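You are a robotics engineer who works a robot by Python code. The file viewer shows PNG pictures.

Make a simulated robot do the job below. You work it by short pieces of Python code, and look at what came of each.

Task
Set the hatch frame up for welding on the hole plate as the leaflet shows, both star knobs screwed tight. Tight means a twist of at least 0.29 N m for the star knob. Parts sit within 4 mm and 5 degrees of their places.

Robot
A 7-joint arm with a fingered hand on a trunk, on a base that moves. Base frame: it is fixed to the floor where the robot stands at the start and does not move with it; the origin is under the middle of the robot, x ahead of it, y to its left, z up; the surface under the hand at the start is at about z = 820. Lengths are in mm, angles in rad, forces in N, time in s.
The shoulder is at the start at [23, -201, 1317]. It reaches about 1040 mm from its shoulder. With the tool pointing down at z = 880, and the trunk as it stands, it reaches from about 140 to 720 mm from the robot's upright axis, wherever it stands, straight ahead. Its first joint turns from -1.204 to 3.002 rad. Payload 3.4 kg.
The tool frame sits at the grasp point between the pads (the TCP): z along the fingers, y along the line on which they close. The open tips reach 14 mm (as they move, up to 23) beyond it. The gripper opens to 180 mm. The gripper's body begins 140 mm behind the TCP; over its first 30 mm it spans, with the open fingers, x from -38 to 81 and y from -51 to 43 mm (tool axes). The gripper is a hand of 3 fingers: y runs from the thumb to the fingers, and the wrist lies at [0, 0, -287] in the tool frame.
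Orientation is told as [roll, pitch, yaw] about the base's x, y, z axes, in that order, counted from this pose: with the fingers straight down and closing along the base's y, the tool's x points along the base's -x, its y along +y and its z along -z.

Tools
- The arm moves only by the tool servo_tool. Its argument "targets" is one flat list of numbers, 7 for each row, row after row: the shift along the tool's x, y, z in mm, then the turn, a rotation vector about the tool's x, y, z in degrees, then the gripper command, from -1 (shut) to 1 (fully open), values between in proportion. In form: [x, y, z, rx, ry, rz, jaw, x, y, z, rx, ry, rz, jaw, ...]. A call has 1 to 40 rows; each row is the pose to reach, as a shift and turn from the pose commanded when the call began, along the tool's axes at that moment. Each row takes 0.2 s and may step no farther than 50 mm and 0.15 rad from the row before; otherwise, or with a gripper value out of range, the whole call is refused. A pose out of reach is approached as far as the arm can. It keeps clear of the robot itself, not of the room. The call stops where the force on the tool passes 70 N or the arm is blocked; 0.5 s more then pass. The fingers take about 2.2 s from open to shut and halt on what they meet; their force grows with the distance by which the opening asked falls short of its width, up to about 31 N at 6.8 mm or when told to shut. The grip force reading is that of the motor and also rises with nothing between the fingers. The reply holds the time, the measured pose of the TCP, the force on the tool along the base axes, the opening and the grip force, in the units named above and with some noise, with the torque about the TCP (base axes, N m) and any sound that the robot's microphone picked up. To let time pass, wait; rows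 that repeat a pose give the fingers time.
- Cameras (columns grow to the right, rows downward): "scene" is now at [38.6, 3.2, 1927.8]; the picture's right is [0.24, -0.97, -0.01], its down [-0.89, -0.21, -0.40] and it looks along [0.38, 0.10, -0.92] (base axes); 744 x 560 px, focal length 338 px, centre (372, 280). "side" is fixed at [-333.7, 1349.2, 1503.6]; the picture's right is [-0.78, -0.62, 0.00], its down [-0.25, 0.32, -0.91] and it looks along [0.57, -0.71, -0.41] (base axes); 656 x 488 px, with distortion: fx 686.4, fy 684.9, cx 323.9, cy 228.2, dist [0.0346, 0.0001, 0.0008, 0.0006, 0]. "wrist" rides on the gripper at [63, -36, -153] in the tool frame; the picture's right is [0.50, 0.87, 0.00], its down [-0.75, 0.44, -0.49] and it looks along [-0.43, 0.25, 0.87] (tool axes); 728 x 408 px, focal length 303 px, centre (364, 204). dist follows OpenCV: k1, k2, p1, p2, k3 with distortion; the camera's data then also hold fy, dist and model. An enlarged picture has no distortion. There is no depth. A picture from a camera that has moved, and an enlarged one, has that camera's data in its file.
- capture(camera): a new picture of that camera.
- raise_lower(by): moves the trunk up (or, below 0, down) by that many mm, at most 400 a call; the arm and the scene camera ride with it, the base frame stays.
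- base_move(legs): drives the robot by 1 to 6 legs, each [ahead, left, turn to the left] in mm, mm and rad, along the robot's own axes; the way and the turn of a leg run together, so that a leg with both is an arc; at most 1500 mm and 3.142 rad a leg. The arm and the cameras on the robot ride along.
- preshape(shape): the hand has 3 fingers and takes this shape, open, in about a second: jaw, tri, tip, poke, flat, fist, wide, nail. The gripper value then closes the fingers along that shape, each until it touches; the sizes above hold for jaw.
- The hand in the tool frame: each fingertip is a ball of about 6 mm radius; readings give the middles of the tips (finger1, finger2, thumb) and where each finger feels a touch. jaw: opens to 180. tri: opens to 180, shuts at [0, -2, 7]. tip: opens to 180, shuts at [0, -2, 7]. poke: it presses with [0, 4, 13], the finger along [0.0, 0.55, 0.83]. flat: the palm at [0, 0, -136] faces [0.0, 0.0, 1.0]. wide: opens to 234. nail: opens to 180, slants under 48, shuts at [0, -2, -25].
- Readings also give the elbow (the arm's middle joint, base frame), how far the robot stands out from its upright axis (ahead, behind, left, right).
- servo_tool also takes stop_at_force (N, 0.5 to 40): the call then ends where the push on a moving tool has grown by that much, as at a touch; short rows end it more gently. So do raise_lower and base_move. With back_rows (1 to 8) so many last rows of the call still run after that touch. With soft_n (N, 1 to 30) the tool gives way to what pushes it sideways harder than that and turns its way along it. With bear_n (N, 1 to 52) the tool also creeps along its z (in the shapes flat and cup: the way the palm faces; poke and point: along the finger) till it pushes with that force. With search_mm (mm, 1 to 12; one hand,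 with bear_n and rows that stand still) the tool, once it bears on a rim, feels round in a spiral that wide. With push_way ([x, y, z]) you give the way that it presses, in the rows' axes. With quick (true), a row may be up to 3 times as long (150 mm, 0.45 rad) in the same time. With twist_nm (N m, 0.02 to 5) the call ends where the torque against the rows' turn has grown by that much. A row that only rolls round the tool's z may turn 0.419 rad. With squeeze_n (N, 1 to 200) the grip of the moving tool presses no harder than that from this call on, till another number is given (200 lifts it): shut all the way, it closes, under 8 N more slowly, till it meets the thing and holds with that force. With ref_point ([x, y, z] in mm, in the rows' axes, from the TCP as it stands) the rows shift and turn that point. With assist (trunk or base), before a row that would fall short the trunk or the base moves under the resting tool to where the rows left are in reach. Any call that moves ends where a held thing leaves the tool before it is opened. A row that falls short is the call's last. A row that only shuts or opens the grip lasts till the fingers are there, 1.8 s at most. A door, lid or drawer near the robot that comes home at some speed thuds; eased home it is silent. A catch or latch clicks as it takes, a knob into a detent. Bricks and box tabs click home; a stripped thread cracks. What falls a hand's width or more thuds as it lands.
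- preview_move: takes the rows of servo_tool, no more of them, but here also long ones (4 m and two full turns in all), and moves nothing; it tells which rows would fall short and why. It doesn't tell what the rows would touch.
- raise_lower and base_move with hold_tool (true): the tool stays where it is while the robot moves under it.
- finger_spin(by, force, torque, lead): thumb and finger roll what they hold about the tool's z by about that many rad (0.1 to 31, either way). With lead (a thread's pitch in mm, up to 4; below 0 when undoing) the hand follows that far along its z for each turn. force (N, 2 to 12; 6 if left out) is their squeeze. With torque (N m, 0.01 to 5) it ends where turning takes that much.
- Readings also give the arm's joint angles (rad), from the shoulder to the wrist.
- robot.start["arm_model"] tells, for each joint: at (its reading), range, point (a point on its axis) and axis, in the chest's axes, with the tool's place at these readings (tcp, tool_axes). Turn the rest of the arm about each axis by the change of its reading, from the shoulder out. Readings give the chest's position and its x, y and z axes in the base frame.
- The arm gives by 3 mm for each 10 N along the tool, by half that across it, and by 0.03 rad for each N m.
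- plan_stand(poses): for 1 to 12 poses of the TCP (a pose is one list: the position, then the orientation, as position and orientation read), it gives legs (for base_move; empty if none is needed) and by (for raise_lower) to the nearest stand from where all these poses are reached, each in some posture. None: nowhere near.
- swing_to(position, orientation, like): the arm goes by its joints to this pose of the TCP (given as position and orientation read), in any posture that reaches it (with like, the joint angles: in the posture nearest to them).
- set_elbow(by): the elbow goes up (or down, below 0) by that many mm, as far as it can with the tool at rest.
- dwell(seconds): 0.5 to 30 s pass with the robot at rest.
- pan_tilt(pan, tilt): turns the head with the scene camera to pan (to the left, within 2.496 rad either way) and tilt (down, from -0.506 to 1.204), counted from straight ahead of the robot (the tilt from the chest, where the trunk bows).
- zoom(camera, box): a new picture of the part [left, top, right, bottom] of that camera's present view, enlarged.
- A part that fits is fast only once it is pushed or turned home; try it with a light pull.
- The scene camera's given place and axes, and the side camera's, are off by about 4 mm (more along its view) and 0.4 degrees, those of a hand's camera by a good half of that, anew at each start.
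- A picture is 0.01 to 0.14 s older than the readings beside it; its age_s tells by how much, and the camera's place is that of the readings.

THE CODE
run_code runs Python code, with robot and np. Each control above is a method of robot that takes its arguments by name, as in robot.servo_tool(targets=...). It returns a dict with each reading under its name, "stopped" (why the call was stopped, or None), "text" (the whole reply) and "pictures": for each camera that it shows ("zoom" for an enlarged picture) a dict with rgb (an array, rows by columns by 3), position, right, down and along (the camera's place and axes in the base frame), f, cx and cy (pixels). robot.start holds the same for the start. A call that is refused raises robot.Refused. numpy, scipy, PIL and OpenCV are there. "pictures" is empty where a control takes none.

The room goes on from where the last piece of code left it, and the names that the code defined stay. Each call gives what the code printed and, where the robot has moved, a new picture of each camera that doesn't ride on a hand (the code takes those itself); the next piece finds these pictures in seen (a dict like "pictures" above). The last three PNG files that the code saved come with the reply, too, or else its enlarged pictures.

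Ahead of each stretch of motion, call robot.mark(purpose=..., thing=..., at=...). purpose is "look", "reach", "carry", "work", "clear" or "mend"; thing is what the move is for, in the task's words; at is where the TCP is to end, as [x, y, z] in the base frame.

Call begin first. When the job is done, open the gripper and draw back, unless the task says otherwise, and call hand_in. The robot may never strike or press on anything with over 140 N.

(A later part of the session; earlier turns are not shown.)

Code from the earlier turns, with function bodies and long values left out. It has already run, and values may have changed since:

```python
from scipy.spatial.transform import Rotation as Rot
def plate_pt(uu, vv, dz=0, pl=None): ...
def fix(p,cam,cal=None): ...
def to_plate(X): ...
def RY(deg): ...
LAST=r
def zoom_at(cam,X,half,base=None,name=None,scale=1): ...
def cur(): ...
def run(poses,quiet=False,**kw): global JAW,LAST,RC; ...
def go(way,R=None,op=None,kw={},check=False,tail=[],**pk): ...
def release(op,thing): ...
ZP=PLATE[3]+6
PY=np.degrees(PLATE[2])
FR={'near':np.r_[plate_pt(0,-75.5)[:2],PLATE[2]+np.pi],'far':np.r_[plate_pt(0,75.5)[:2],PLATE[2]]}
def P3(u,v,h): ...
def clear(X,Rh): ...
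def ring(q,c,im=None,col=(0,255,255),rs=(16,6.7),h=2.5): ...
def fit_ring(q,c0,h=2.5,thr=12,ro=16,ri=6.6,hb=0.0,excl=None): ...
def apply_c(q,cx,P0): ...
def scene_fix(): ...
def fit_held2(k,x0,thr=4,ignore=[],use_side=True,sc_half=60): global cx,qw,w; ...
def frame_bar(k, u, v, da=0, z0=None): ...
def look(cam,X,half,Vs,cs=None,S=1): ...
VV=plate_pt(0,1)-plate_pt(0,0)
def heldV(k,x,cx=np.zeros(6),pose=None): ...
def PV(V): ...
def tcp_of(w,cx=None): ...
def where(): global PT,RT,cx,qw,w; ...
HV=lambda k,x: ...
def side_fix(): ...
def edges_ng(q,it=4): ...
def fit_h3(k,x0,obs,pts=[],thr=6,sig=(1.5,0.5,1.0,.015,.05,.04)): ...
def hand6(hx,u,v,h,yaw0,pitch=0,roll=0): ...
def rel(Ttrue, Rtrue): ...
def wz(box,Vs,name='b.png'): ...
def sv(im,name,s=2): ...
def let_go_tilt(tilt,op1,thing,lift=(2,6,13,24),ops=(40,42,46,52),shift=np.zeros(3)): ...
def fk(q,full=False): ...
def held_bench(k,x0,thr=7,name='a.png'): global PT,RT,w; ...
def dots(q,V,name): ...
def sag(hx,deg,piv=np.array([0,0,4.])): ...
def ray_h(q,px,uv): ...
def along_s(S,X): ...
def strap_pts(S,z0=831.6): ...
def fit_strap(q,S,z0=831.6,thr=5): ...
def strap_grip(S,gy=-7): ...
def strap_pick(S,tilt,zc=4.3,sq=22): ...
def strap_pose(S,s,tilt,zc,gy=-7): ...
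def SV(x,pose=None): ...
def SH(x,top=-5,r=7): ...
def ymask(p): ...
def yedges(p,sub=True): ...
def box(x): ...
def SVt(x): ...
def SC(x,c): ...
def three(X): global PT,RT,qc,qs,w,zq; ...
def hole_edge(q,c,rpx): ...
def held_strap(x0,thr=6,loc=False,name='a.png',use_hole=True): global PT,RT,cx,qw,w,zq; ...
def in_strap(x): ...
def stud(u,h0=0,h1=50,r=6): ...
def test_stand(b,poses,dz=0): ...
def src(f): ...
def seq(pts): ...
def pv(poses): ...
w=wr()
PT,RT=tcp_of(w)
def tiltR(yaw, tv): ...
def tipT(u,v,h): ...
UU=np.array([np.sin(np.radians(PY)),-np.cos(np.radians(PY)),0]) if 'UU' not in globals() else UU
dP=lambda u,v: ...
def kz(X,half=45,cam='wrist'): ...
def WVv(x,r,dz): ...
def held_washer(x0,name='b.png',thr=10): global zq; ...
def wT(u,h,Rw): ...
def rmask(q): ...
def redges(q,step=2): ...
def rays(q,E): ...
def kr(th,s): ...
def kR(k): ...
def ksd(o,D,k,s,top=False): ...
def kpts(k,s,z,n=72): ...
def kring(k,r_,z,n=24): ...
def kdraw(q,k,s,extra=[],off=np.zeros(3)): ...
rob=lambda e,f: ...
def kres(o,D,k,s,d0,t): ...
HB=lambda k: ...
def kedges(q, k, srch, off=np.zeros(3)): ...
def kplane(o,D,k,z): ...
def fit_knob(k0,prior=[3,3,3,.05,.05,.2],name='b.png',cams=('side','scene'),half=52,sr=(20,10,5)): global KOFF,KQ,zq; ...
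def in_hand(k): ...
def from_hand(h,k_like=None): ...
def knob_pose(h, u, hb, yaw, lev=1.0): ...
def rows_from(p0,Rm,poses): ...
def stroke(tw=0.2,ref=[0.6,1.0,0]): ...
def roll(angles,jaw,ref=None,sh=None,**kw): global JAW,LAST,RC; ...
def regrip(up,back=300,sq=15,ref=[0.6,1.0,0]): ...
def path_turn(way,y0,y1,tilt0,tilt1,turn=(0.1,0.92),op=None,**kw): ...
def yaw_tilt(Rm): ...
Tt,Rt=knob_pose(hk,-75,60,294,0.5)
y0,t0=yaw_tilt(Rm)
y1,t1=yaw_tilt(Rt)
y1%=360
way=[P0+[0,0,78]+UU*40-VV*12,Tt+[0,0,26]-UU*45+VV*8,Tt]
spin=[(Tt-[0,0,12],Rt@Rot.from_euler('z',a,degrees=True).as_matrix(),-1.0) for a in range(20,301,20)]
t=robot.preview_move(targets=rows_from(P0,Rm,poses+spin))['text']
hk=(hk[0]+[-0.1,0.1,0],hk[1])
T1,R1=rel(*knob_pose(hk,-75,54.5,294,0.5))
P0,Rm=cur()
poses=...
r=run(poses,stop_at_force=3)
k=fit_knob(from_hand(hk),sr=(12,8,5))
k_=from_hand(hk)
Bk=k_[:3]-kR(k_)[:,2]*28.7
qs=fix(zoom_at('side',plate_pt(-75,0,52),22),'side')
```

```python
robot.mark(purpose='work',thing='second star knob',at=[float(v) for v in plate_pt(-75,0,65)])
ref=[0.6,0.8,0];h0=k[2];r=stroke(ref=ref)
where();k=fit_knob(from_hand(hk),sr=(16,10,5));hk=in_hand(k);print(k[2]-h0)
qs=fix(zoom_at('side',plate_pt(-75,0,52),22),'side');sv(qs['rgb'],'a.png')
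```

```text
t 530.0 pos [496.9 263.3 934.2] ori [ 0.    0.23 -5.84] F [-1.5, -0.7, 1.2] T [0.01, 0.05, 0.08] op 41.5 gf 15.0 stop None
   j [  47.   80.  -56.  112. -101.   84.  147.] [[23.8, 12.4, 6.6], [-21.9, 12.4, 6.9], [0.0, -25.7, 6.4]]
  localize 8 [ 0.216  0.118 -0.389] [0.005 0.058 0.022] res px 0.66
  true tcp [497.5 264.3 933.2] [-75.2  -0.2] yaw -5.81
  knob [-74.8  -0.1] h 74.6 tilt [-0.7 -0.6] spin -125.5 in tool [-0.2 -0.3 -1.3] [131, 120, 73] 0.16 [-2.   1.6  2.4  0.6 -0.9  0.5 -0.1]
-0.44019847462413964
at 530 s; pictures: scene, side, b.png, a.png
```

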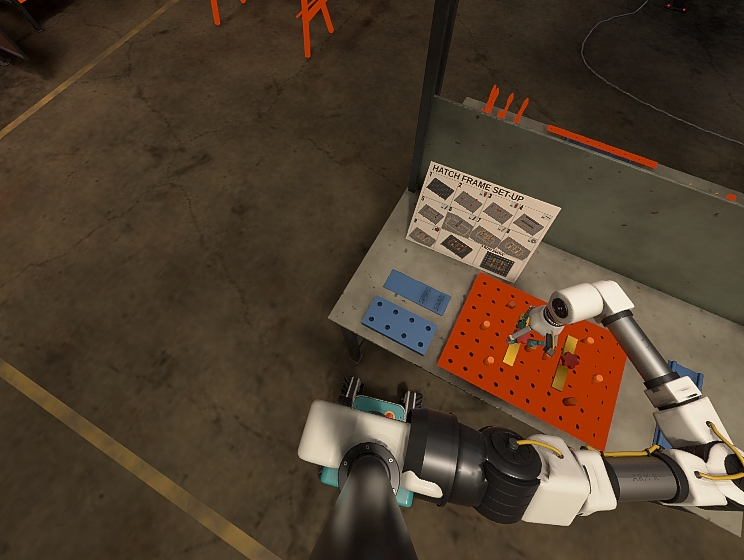

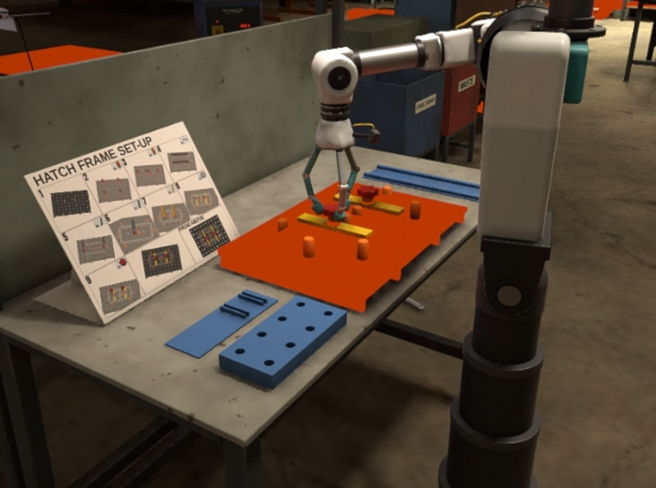

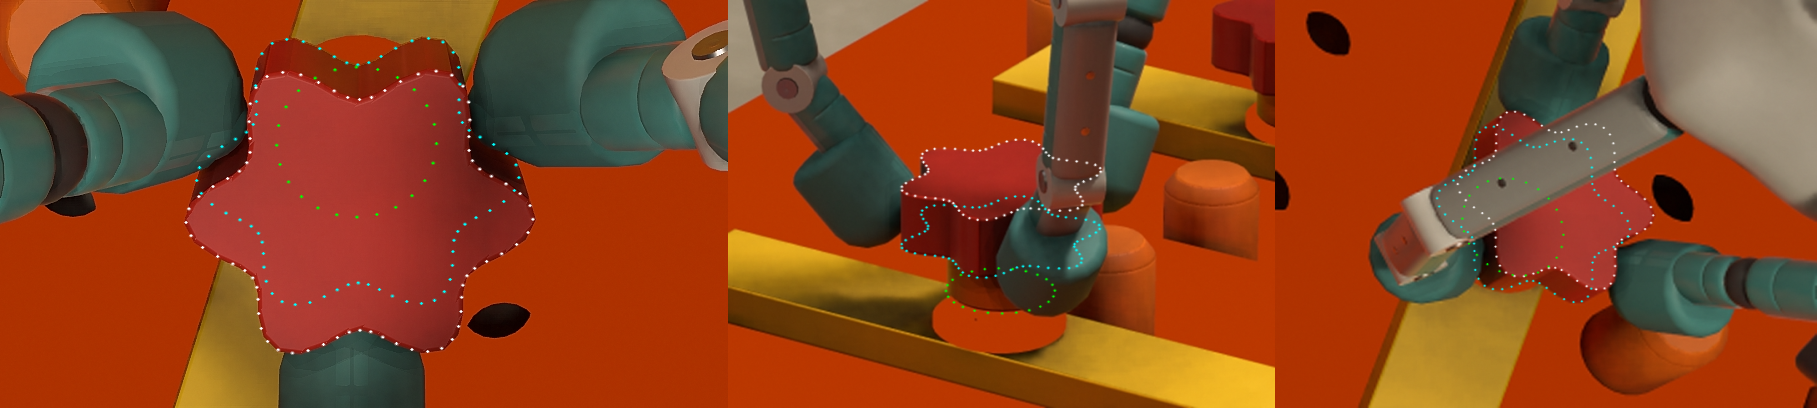

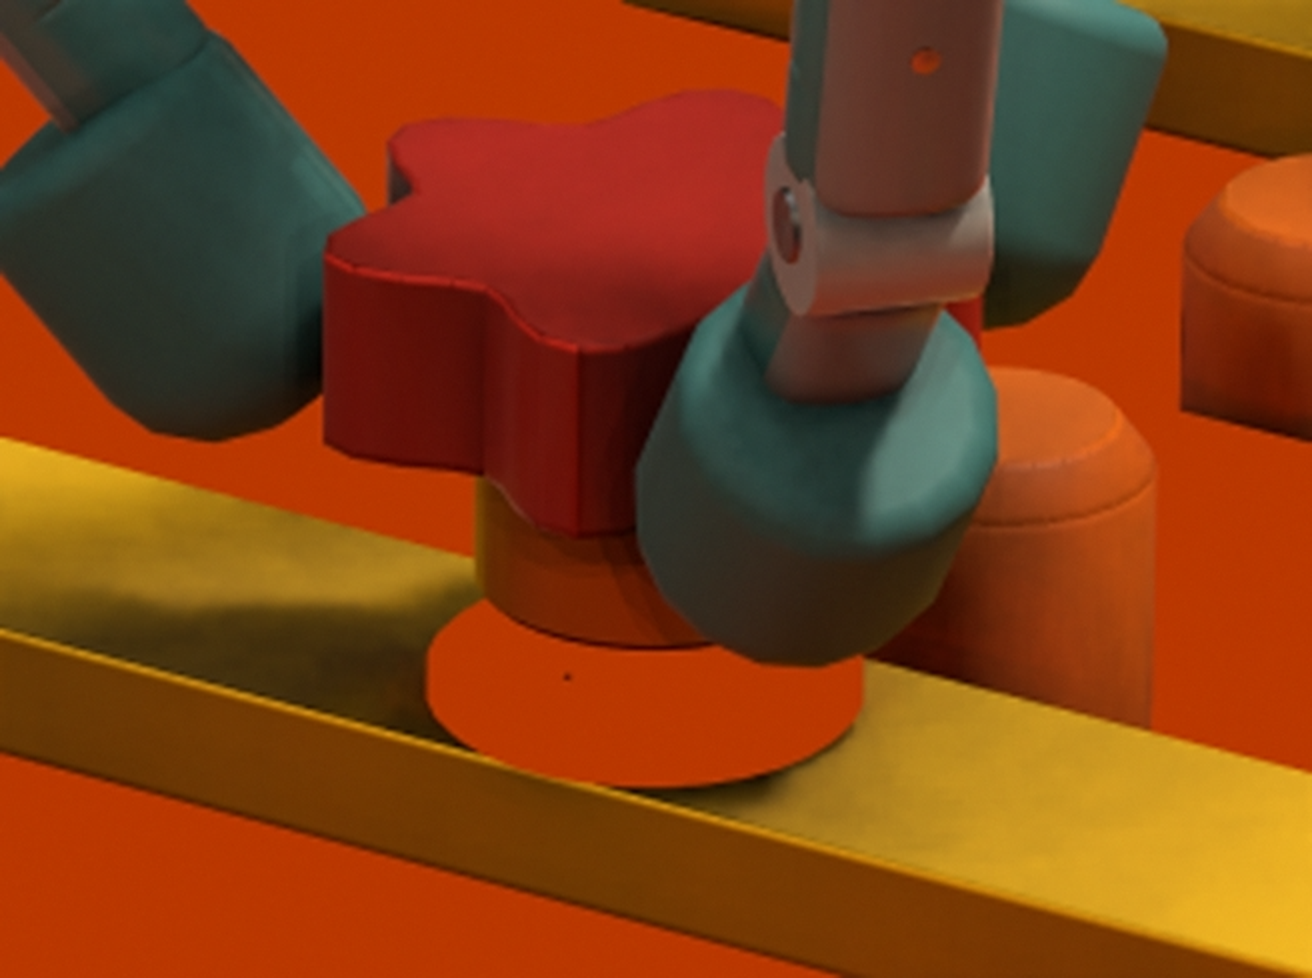

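```python
hexp=ZP+73.3
for i in range(3):
    r=regrip(up=float(np.clip((hexp-1.5)-PT[2]+1.0,-1,5)),ref=ref)
    if r['stopped'] or not(r.get('touch') and all(r['touch'])) or r['opening']>43: print('check');break
    r=stroke(ref=ref);hexp-=1.46
    where();k0=from_hand(hk);k0[2]=hexp;k=fit_knob(k0,sr=(16,10,5));hk=in_hand(k)
    if r['stopped']: break
qs=fix(zoom_at('side',plate_pt(-75,0,52),22),'side');sv(qs['rgb'],'a.png');print(LAST['elbow'])
```

```text
t 535.9 pos [496.2 264.7 931.5] ori [ -0.06   0.34 -65.72] F [-1.7, -0.7, 0.6] T [-0.01, 0.03, 0.01] op 40.0 gf 15.0 stop None
   j [  49.   80.  -60.  112. -100.   83. -153.] [[22.7, 12.9, 6.3], [-21.4, 12.7, 6.9], [-0.6, -25.2, 7.7]]
t 540.0 pos [496.8 263.1 929.4] ori [ 0.06  0.17 -5.84] F [-2.3, -1.1, 3.7] T [0.01, -0.01, 0.03] op 40.4 gf 15.1 stop None
   j [  39.   78.  -48.  112. -102.   85.  147.] [[23.1, 13.7, 6.0], [-22.1, 12.0, 6.9], [-0.6, -25.2, 7.7]]
  localize 9 [ 1.186  1.491 -0.009] [0.013 0.033 0.021] res px 0.54
  true tcp [497.7 264.2 929.3] [-75.1  -0.1] yaw -5.84
  knob [-74.8   0.2] h 72.7 tilt [-0.8 -0.6] spin -125.8 in tool [-0.3 -0.2 -3.3] [134, 112, 78] 0.156 [-1.9  1.8  2.2  1.6 -1.2 -1.2 -0.2]
t 546.3 pos [496.5 263.5 929.6] ori [  0.     0.06 -66.  ] F [-0.4, 0.2, 0.8] T [0.04, -0.03, 0.03] op 40.0 gf 15.0 stop None
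   j [  44.   79.  -55.  112. -101.   83. -153.] [[22.4, 13.1, 6.6], [-21.8, 12.6, 7.2], [0.1, -25.7, 6.6]]
t 550.3 pos [496.1 264.9 928.4] ori [ 0.11  0.17 -6.02] F [-0.7, -1.9, 4.1] T [-0.01, 0.0, 0.03] op 40.1 gf 14.7 stop None
   j [  34.   77.  -43.  112. -103.   86.  147.] [[22.4, 13.1, 6.6], [-22.6, 11.9, 7.0], [-0.2, -25.6, 6.8]]
  localize 8 [0.02  1.124 0.58 ] [0.026 0.119 0.029] res px 0.71
  true tcp [497.5 264.9 927.5] [-75.8  -0.2] yaw -5.98
  knob [-74.9  -0. ] h 71.4 tilt [-0.6 -0.7] spin -126.0 in tool [-0.3 -0.8 -3.8] [134, 117, 75] 0.153 [-0.8  0.2  1.4  0.3 -0.6  1.2 -0.1]
t 556.6 pos [496.6 265.1 929.2] ori [ -0.06   0.11 -65.95] F [-1.7, 0.8, 0.1] T [-0.01, -0.06, 0.01] op 42.5 gf 14.9 stop None
   j [  39.   78.  -49.  112. -102.   85. -153.] [[22.4, 13.1, 6.6], [-22.2, 13.3, 7.2], [0.3, -24.9, 5.9]]
t 560.8 pos [495.7 264.8 927.3] ori [ 0.06  0.34 -5.73] F [-1.6, -0.8, 1.5] T [0.06, 0.01, 0.06] op 42.5 gf 15.2 stop None
   j [  28.   76.  -36.  112. -104.   88.  146.] [[22.4, 13.1, 6.6], [-22.2, 13.3, 7.2], [0.3, -24.9, 5.9]]
  localize 8 [ 0.15   1.405 -0.049] [-0.009  0.035  0.046] res px 0.69
  true tcp [497.3 264.9 926.8] [-75.8  -0.4] yaw -5.86
  knob [-74.9  -0.1] h 69.9 tilt [-0.8 -0.7] spin -125.6 in tool [-0.5 -0.8 -3.1] [134, 110, 75] 0.147 [-1.5  1.1  1.9  0.3 -0.5  1.3 -0.1]
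[293.1, -26.3, 1238.7]
at 561 s; pictures: scene, side, b.png, a.png
```

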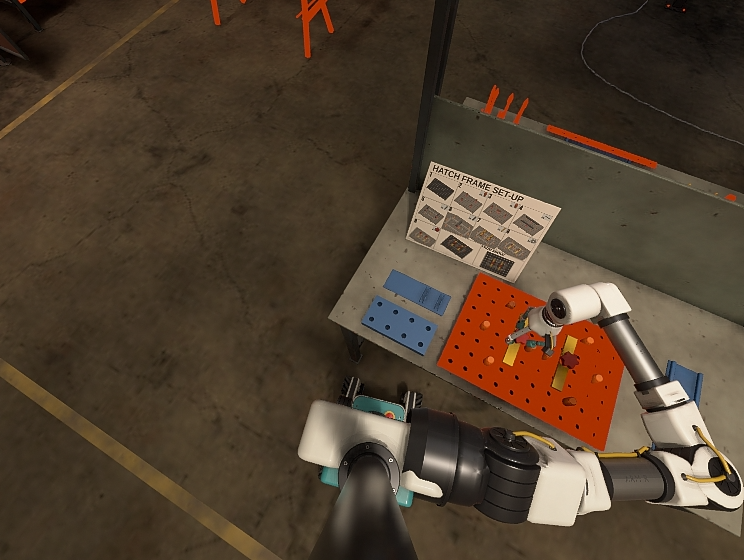

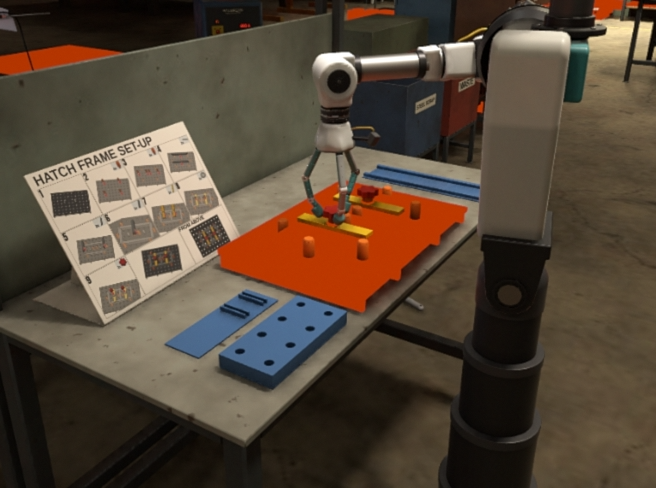

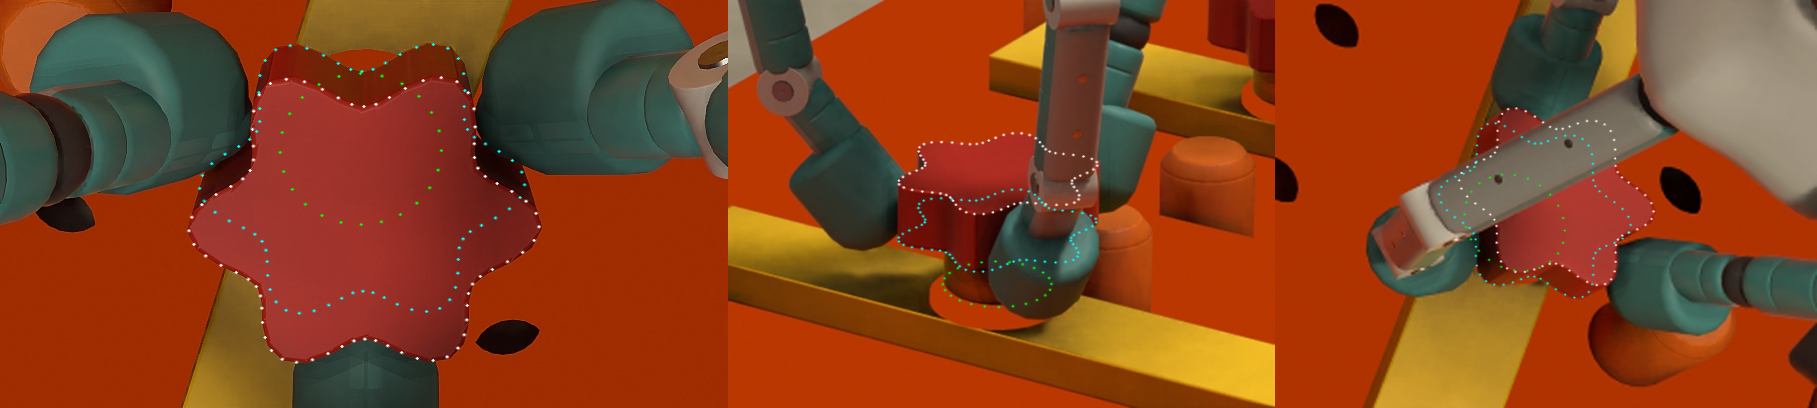

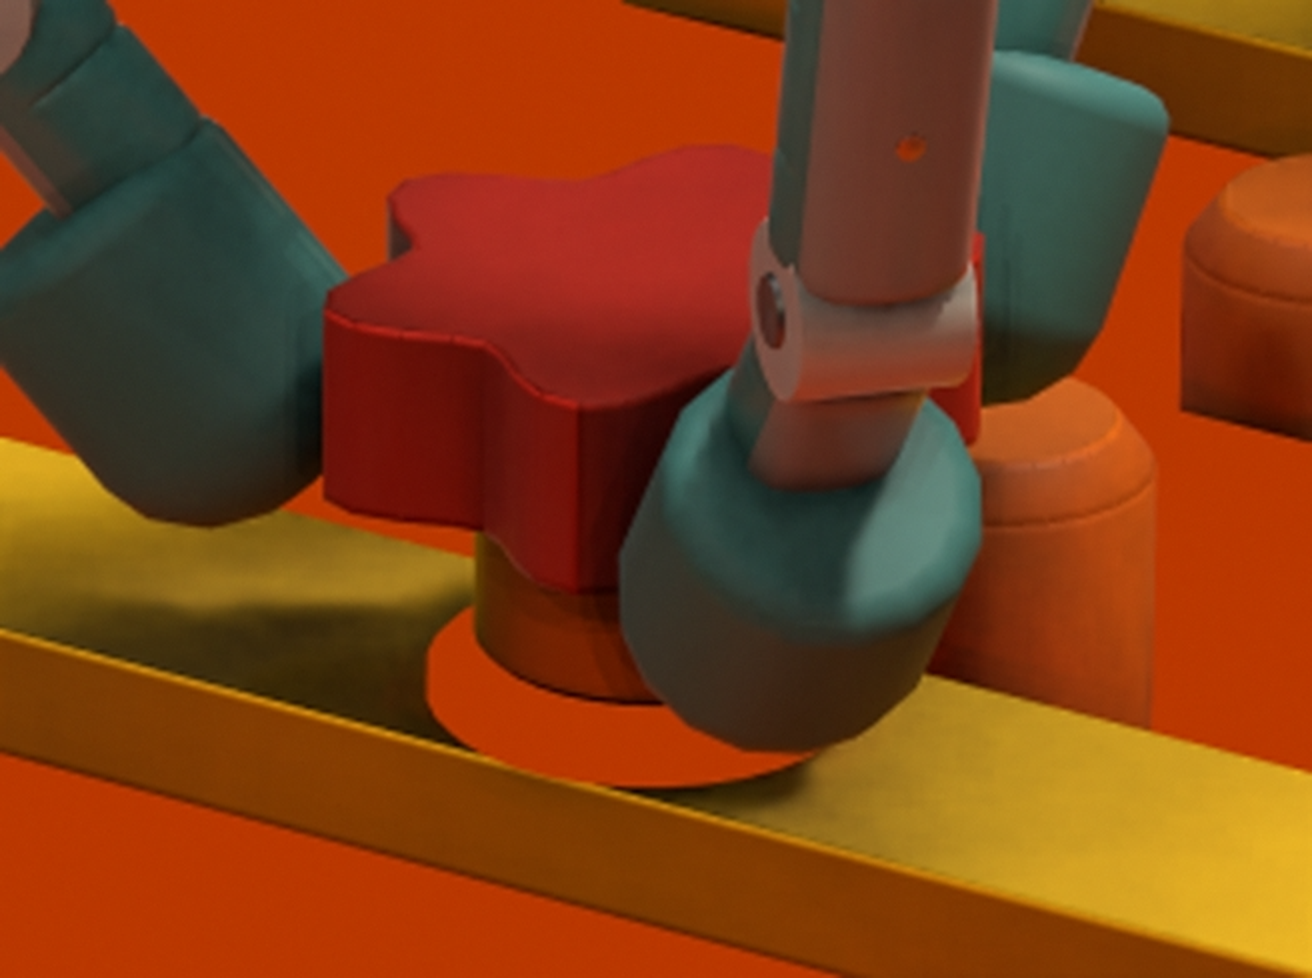

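```python
r=regrip(up=float(np.clip((hexp-1.5)-PT[2]+1.0,-1,5)),ref=ref,sq=24)
if not r['stopped'] and r.get('touch') and all(r['touch']) and r['opening']<43.5:
    y0=r['orientation'][2]
    A=[8,22]+list(range(42,243,20))+[257,268,276]+list(range(281,316,4))
    r=roll(A,-1,ref=ref,bear_n=2.5,twist_nm=0.3);print(np.degrees(y0-r['orientation'][2])%360,r.get('touch'));print(r['text'])
    where();k0=from_hand(hk);k0[2]=hexp-1.4;k=fit_knob(k0,sr=(16,10,5));hk=in_hand(k)
qs=fix(zoom_at('side',plate_pt(-75,0,52),22),'side');sv(qs['rgb'],'a.png')
```

```text
t 566.5 pos [494.9 263.9 927. ] ori [ -0.06   0.06 -65.89] F [-1.6, 0.9, -0.2] T [-0.01, -0.04, -0.01] op 42.0 gf 24.1 stop None
   j [  36.   78.  -45.  112. -103.   85. -153.] [[22.7, 13.1, 5.5], [-21.8, 12.8, 5.7], [0.4, -24.3, 6.2]]
t 572.0 pos [496.3 263.6 924.9] ori [0.17 0.34 3.55] F [-2.2, -1.3, 1.0] T [0.01, 0.06, 0.25] op 42.6 gf 24.2 stop stopped in row 21: the torque grew by the amount asked; the commanded pose is now the measured one
   j [  25.   75.  -32.  112. -105.   89.  136.] [[23.1, 13.2, 7.4], [-21.3, 14.1, 5.6], [0.4, -24.3, 6.2]]
290.55751523014425 [[19.5, 11.4, 7.2], [-19.4, 12.0, 5.8], [-0.1, -20.4, 6.2]]
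t: 572.0
position: [496.3, 263.6, 924.9]
orientation: [0.003, 0.006, 0.062]
contact_force: [-2.2, -1.3, 1.0]
wrist_torque: [0.01, 0.06, 0.25]
opening: 42.6
gripper_force: 24.2
shape: tip
fingertips: [[23.1, 13.2, 7.4], [-21.3, 14.1, 5.6], [0.4, -24.3, 6.2]]
touch: [[19.5, 11.4, 7.2], [-19.4, 12.0, 5.8], [-0.1, -20.4, 6.2]]
joint angles: [0.445, 1.309, -0.565, 1.948, -1.831, 1.557, 2.37]
elbow: [293.1, -22.9, 1230.1]
joints allow a turn about the tool's z of: [0.873, -5.236]
trunk travel left (down, up): [-430.0, 113.0]
robot x, y, heading: [-0.7, 475.0, 0.355]
stands out: [468.0, 270.0, 263.0, 655.0]
chest position: [8.0, 468.4, 1324.4]
chest axes: [[0.9365, 0.3507, -0.0091], [-0.3506, 0.9365, 0.0062], [0.0107, -0.0026, 0.9999]]
head pan, tilt: [0.239, 1.162]
stopped in row 21: the torque grew by the amount asked; the commanded pose is now the measured one
  localize 5 [1.561 0.442 0.471] [ 0.009  0.037 -0.049] res px 0.08
  true tcp [498.  263.9 925.1] [-74.8   0.2] yaw 3.6
  knob [-74.8   0.1] h 68.7 tilt [-0.9 -0.4] spin -113.5 in tool [ 0.1  0.1 -3.5] [136, 120, 94] 0.157 [-1.3  1.1  1.9  1.7 -1.3 -1.9 -0.3]
at 572 s; pictures: scene, side, b.png, a.png
```

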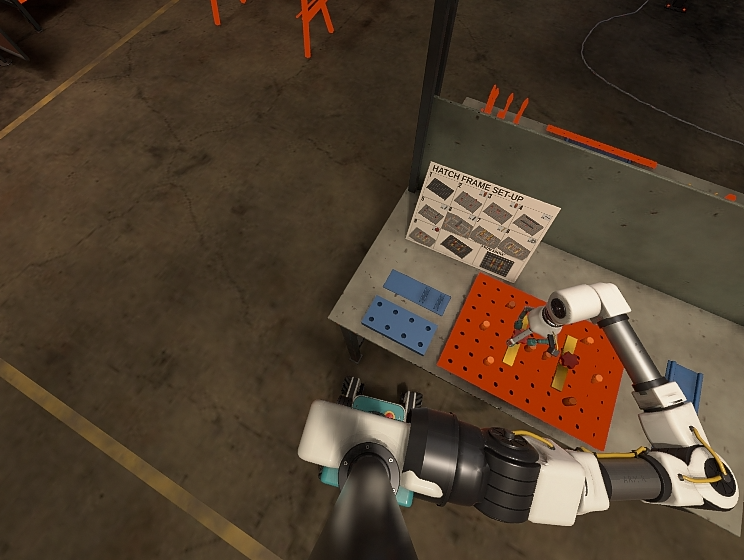

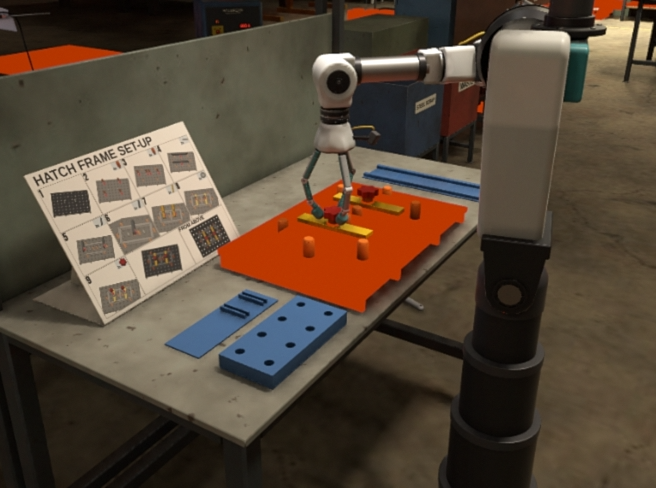

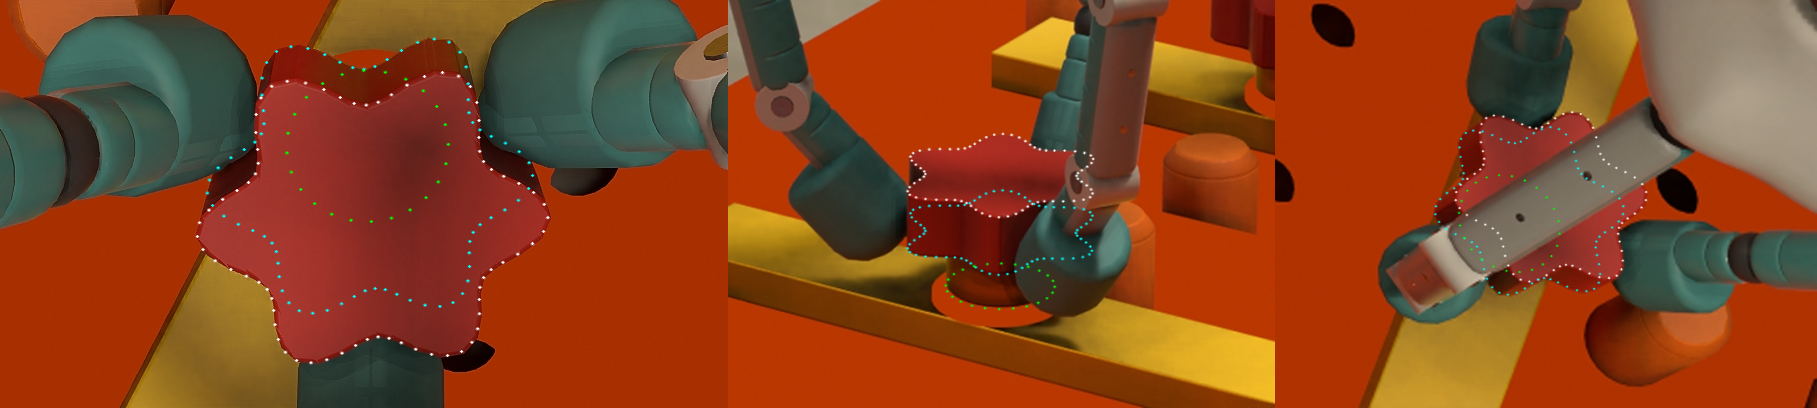

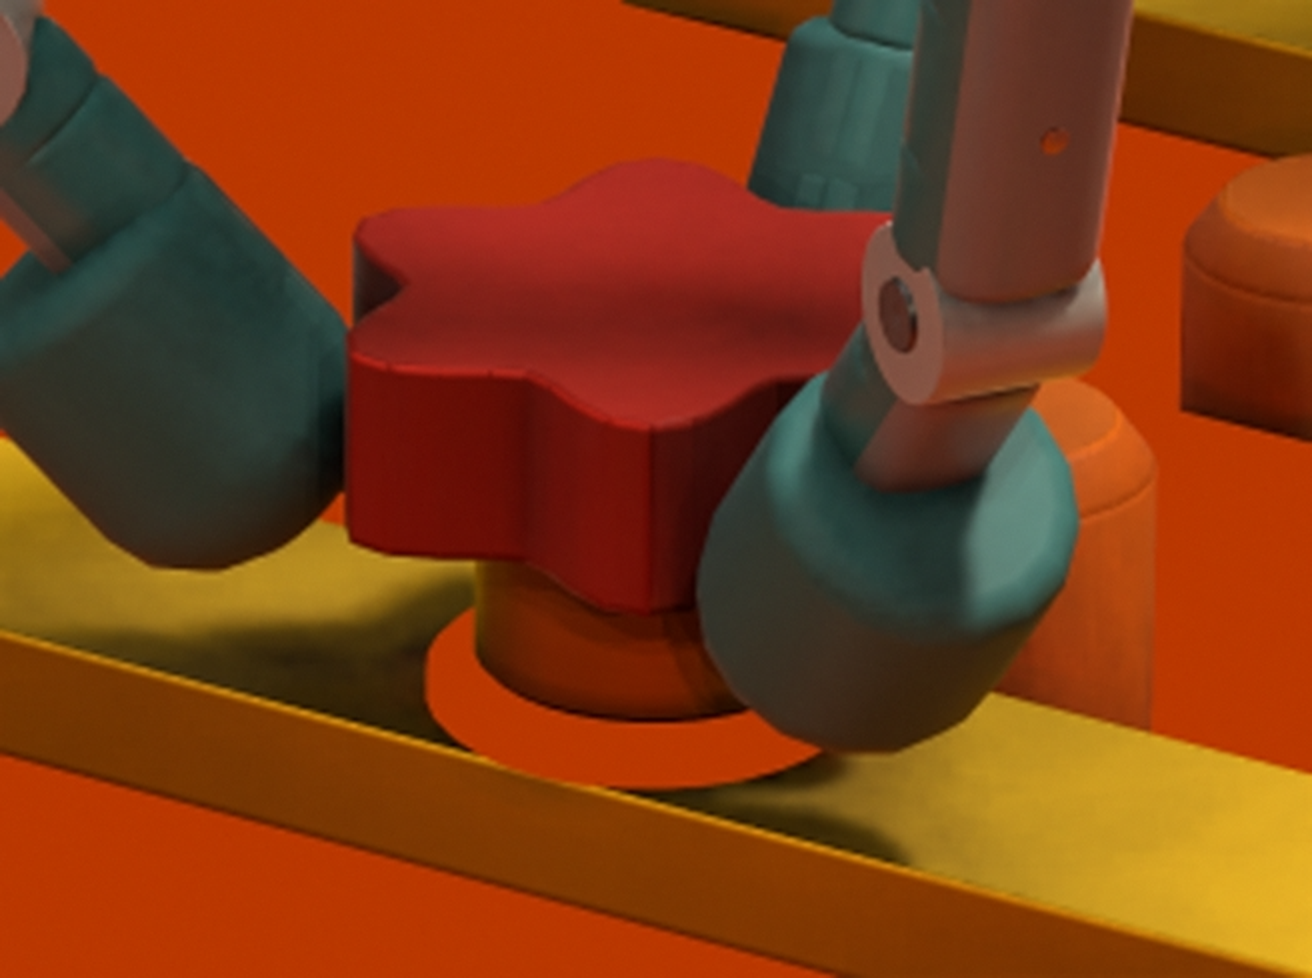

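```python
y0=LAST['orientation'][2]
r=roll([2,3.5]+list(np.arange(5,18,1.0)),-1,ref=ref,twist_nm=0.24)
print(np.degrees(y0-r['orientation'][2]),r.get('touch'))
where();k=fit_knob(from_hand(hk),sr=(16,10,5));hk=in_hand(k)
```

```text
t 576.1 pos [495.9 263.6 924.8] ori [ 0.17  0.23 -4.7 ] F [-1.7, -1.8, 1.3] T [-0.02, 0.03, 0.47] op 42.5 gf 24.5 stop stopped in row 9: the torque grew by the amount asked; the commanded pose is now the measured one
   j [  25.   75.  -32.  112. -105.   89.  144.] [[23.3, 13.1, 5.7], [-21.7, 12.9, 5.5], [0.4, -24.3, 6.2]]
8.250592249883855 [[19.8, 12.0, 6.0], [-19.2, 10.9, 6.3], [-0.5, -21.6, 6.2]]
  localize 6 [ 0.678 -0.01   0.497] [0.01  0.067 0.079] res px 0.81
  true tcp [497.7 264.1 925.1] [-74.9  -0.1] yaw -4.65
  knob [-74.9   0.1] h 68.3 tilt [-0.7 -0.7] spin -121.4 in tool [-0.1 -0.  -3.1] [136, 110, 73] 0.154 [-1.8  1.5  2.   1.2 -1.  -1.1 -0.2]
at 576 s; pictures: scene, side, b.png
```

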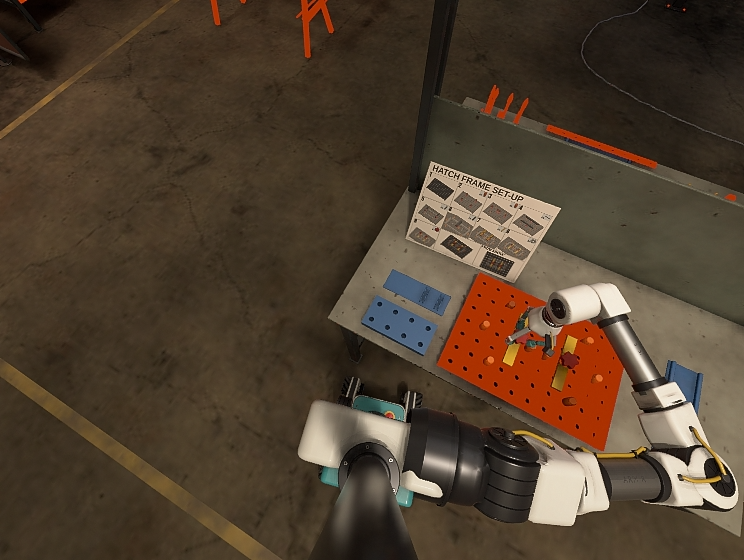

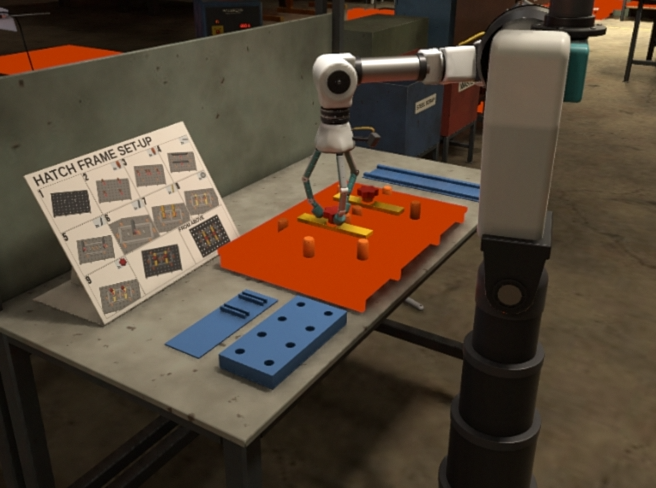

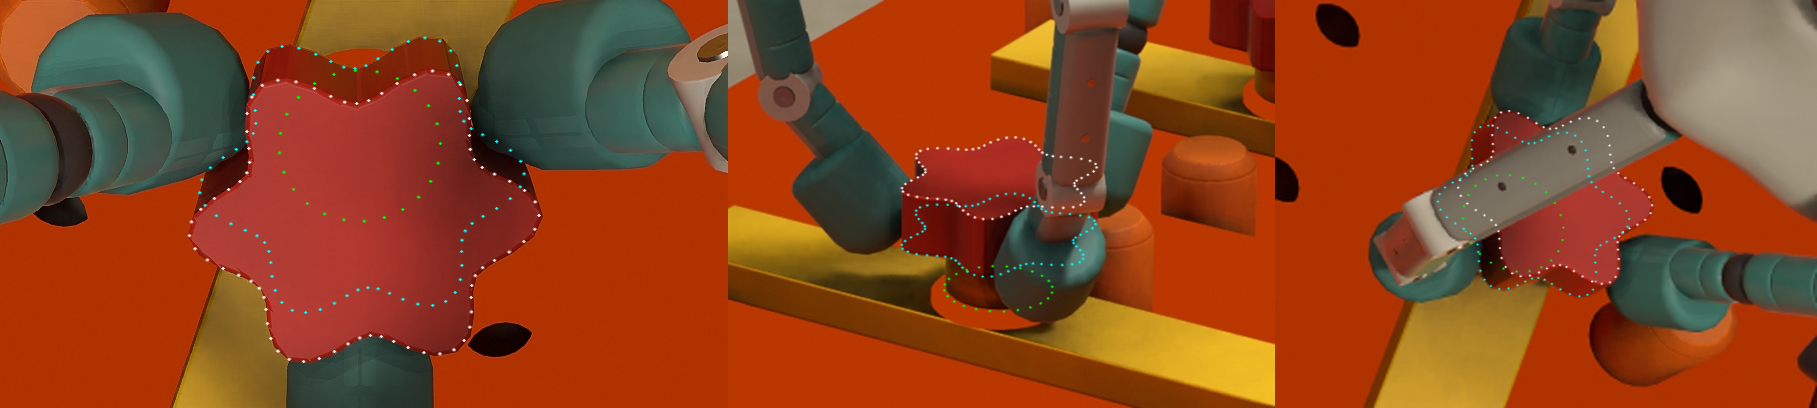

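```python
r=release(58,'second star knob');print(r['fingertips'],r.get('touch'))
where();kL=fit_knob(k,sr=(10,5),name='c.png')
P0,Rm=cur();Tt=plate_pt(-40,0,235)
robot.mark(purpose='clear',thing='hatch frame',at=[float(v) for v in Tt])
r=go([P0+[0,0,70],Tt],RY(PY+30),180,check=True,turn=(0.3,1),jawspan=(0.12,1),rad=40,vmax=30,acc=8)
where();sv(w['rgb'],'a.png')
qs=fix(zoom_at('side',plate_pt(0,0,20),125),'side');sv(qs['rgb'],'b.png')
```

```text
t 577.4 pos [495.9 264.  924.8] ori [ 0.06  0.23 -5.44] F [0.0, -0.4, -0.1] T [-0.03, 0.01, 0.01] op 58.0 gf 0.0 stop None
[[30.7, 17.9, 7.1], [-30.6, 17.0, 6.8], [1.0, -35.1, 6.8]] None
  localize 8 [-0.022  0.778  0.154] [ 0.012  0.036 -0.009] res px 0.7
  true tcp [497.6 264.6 925.1] [-75.4  -0.1] yaw -5.46
  knob [-75.    0.2] h 67.8 tilt [-0.8 -0.7] spin -120.8 in tool [-0.4 -0.3 -2.6] [144, 118, 81] 0.142 [-1.5  1.8  1.3  0.9 -0.6 -0.5 -0.2]
t 580.5 pos [ 502.4  229.4 1096.8] ori [ 0.   -0.06 35.35] F [-0.2, 0.8, 0.2] T [-0.02, -0.01, -0.03] op 172.7 gf 0.0 stop None
  localize 20 [-0.635  1.377  0.56 ] [ 0.004  0.029 -0.024] res px 0.21
  true tcp [ 502.5  229.6 1095.2] [-40.1   1. ] yaw 35.44
at 581 s; pictures: scene, side, c.png, a.png, b.png
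```

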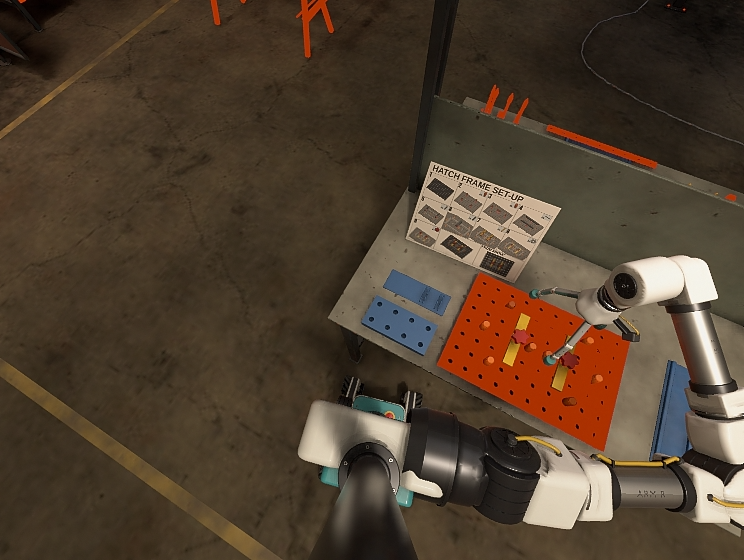

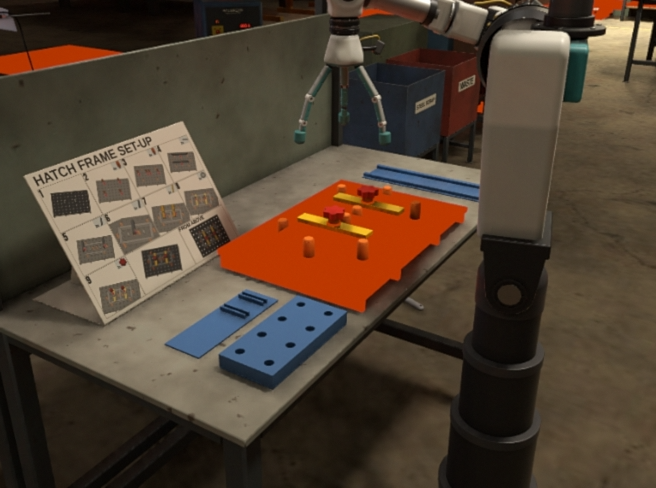

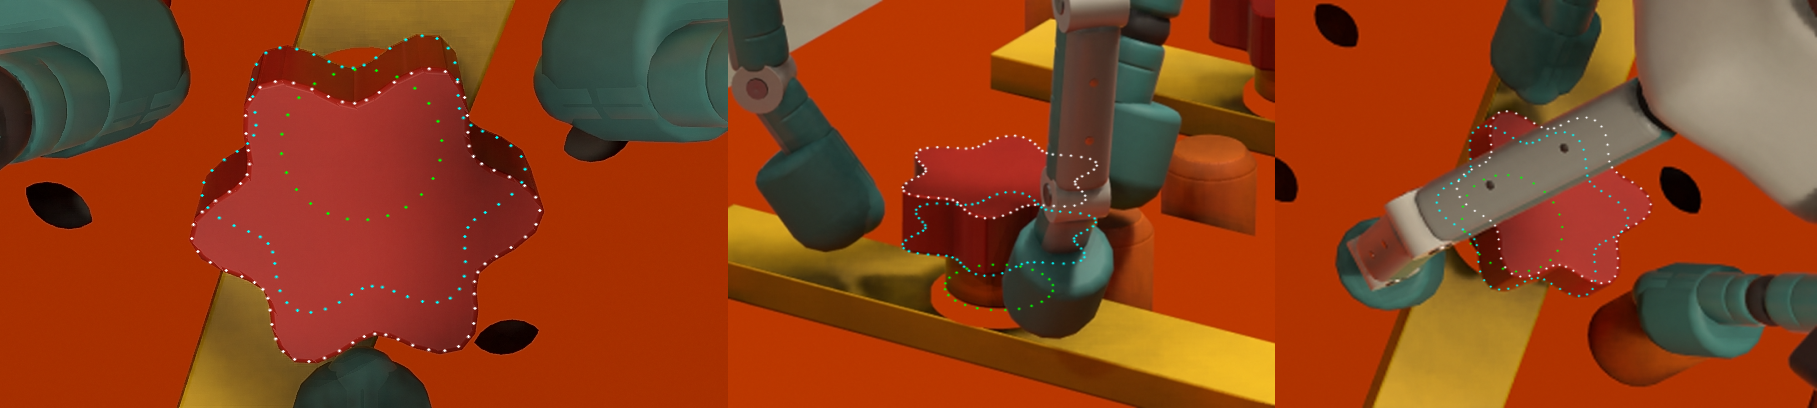

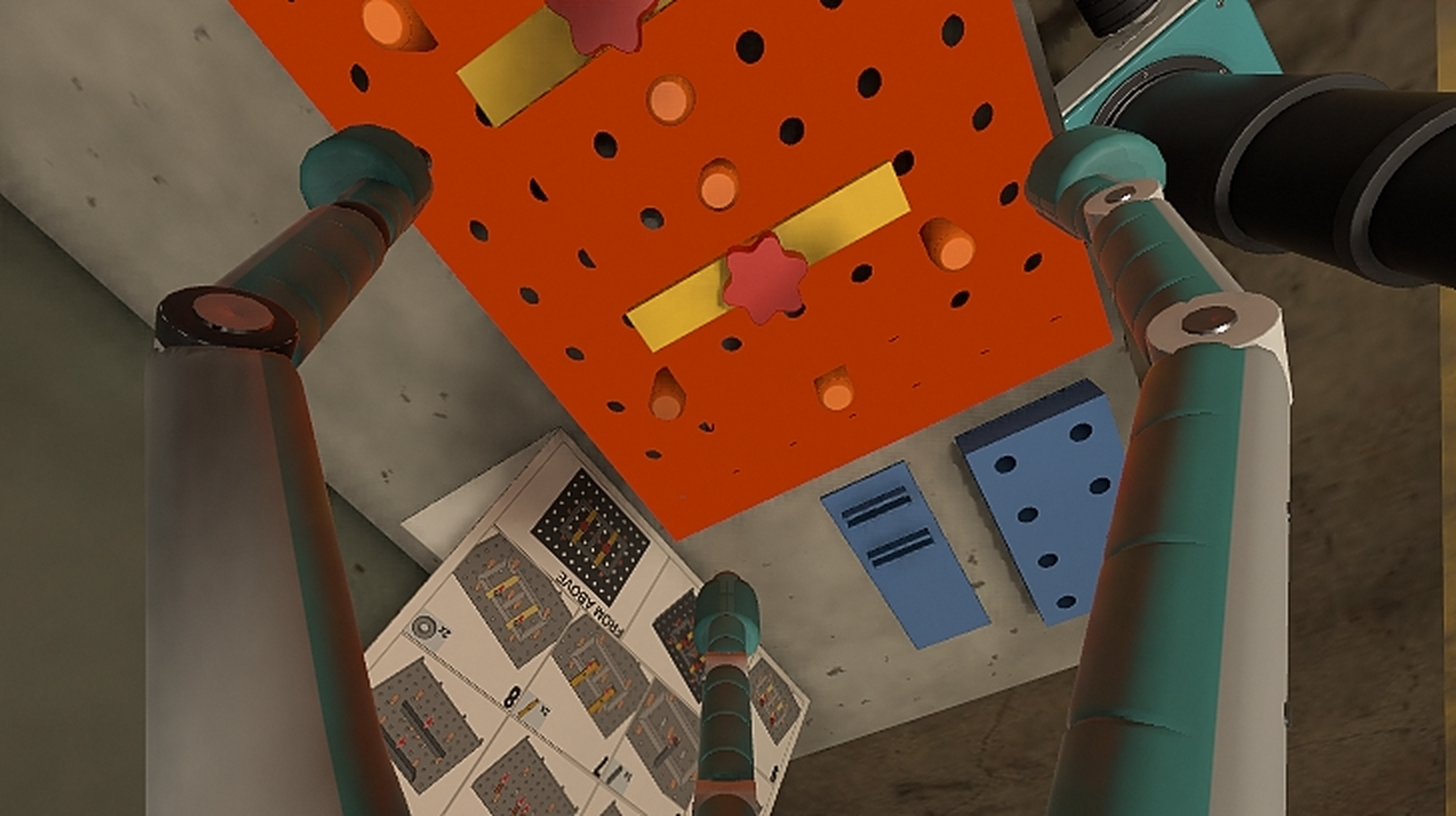

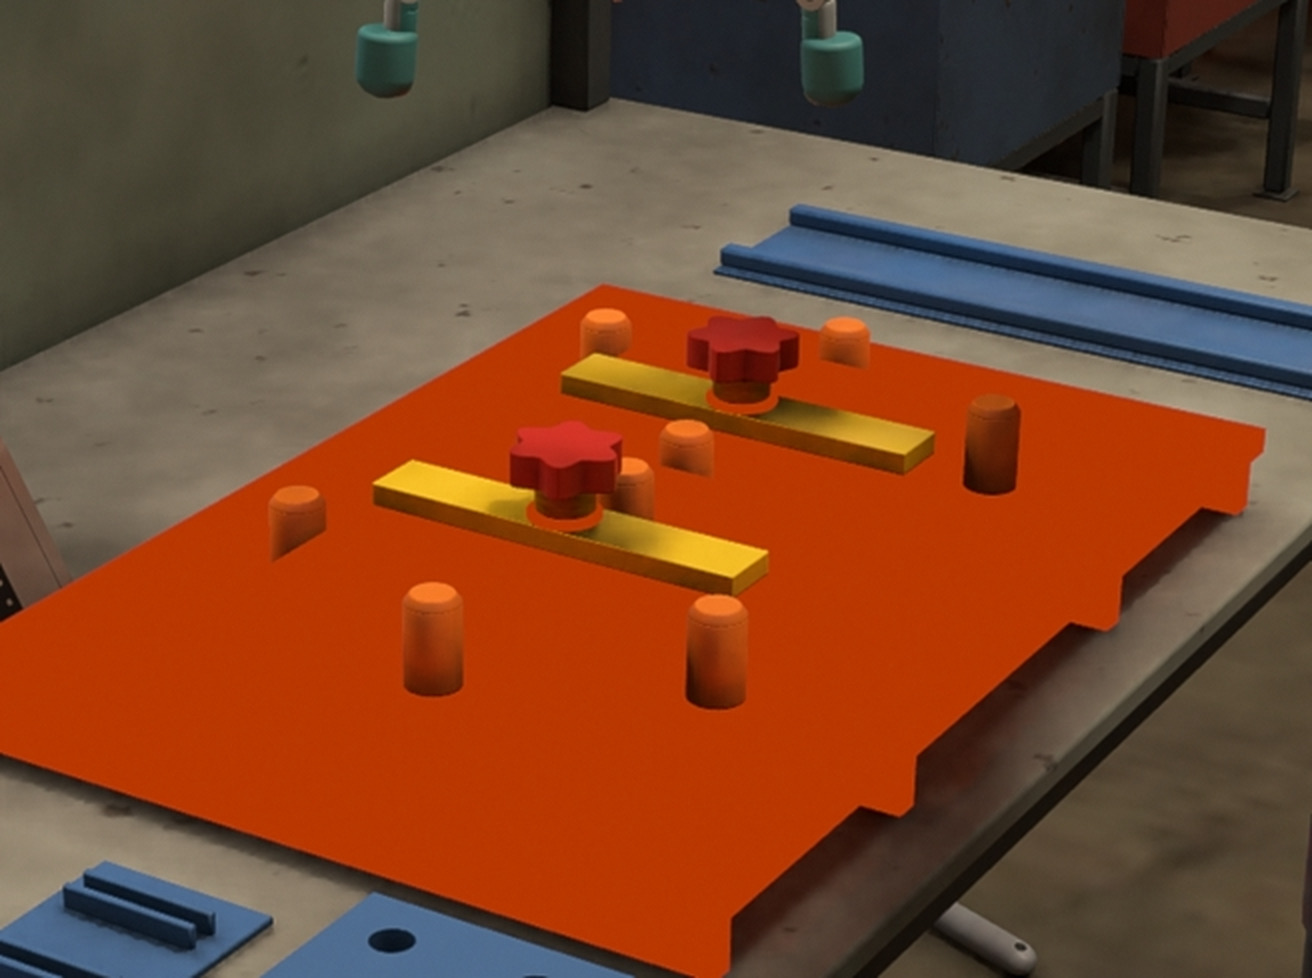

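```python
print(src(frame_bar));print(FR if isinstance(FR,(list,dict)) else np.round(FR,1))
for u in (-75,75):
    q_=fix(zoom_at('side',plate_pt(u,0,30),55),'side');S=fit_strap(q_,np.r_[plate_pt(u,0)[:2],np.radians(PY)],z0=ZP+25);print(to_plate(S),np.degrees(S[2])-PY)
a=robot.start['pictures']['side']['rgb'];b=robot.capture(camera='side')['pictures']['side']['rgb']
sv(np.hstack([a,b]),'a.png',1)
ql=fix(zoom_at('scene',P3(-330,290,130),85),'scene');sv(ql['rgb'],'b.png')
qc=fix(zoom_at('scene',plate_pt(0,0,20),95),'scene');sv(qc['rgb'],'c.png')
```

```text
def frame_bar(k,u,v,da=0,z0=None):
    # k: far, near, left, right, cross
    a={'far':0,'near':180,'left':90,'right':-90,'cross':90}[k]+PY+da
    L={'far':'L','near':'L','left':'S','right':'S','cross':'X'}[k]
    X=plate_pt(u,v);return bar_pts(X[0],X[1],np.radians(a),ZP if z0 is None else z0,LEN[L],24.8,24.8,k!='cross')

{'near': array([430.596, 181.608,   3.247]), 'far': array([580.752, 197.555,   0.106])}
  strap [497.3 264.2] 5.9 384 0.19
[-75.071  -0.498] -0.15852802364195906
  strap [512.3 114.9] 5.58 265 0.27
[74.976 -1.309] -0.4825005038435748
at 581 s; pictures: a.png, b.png, c.png
```

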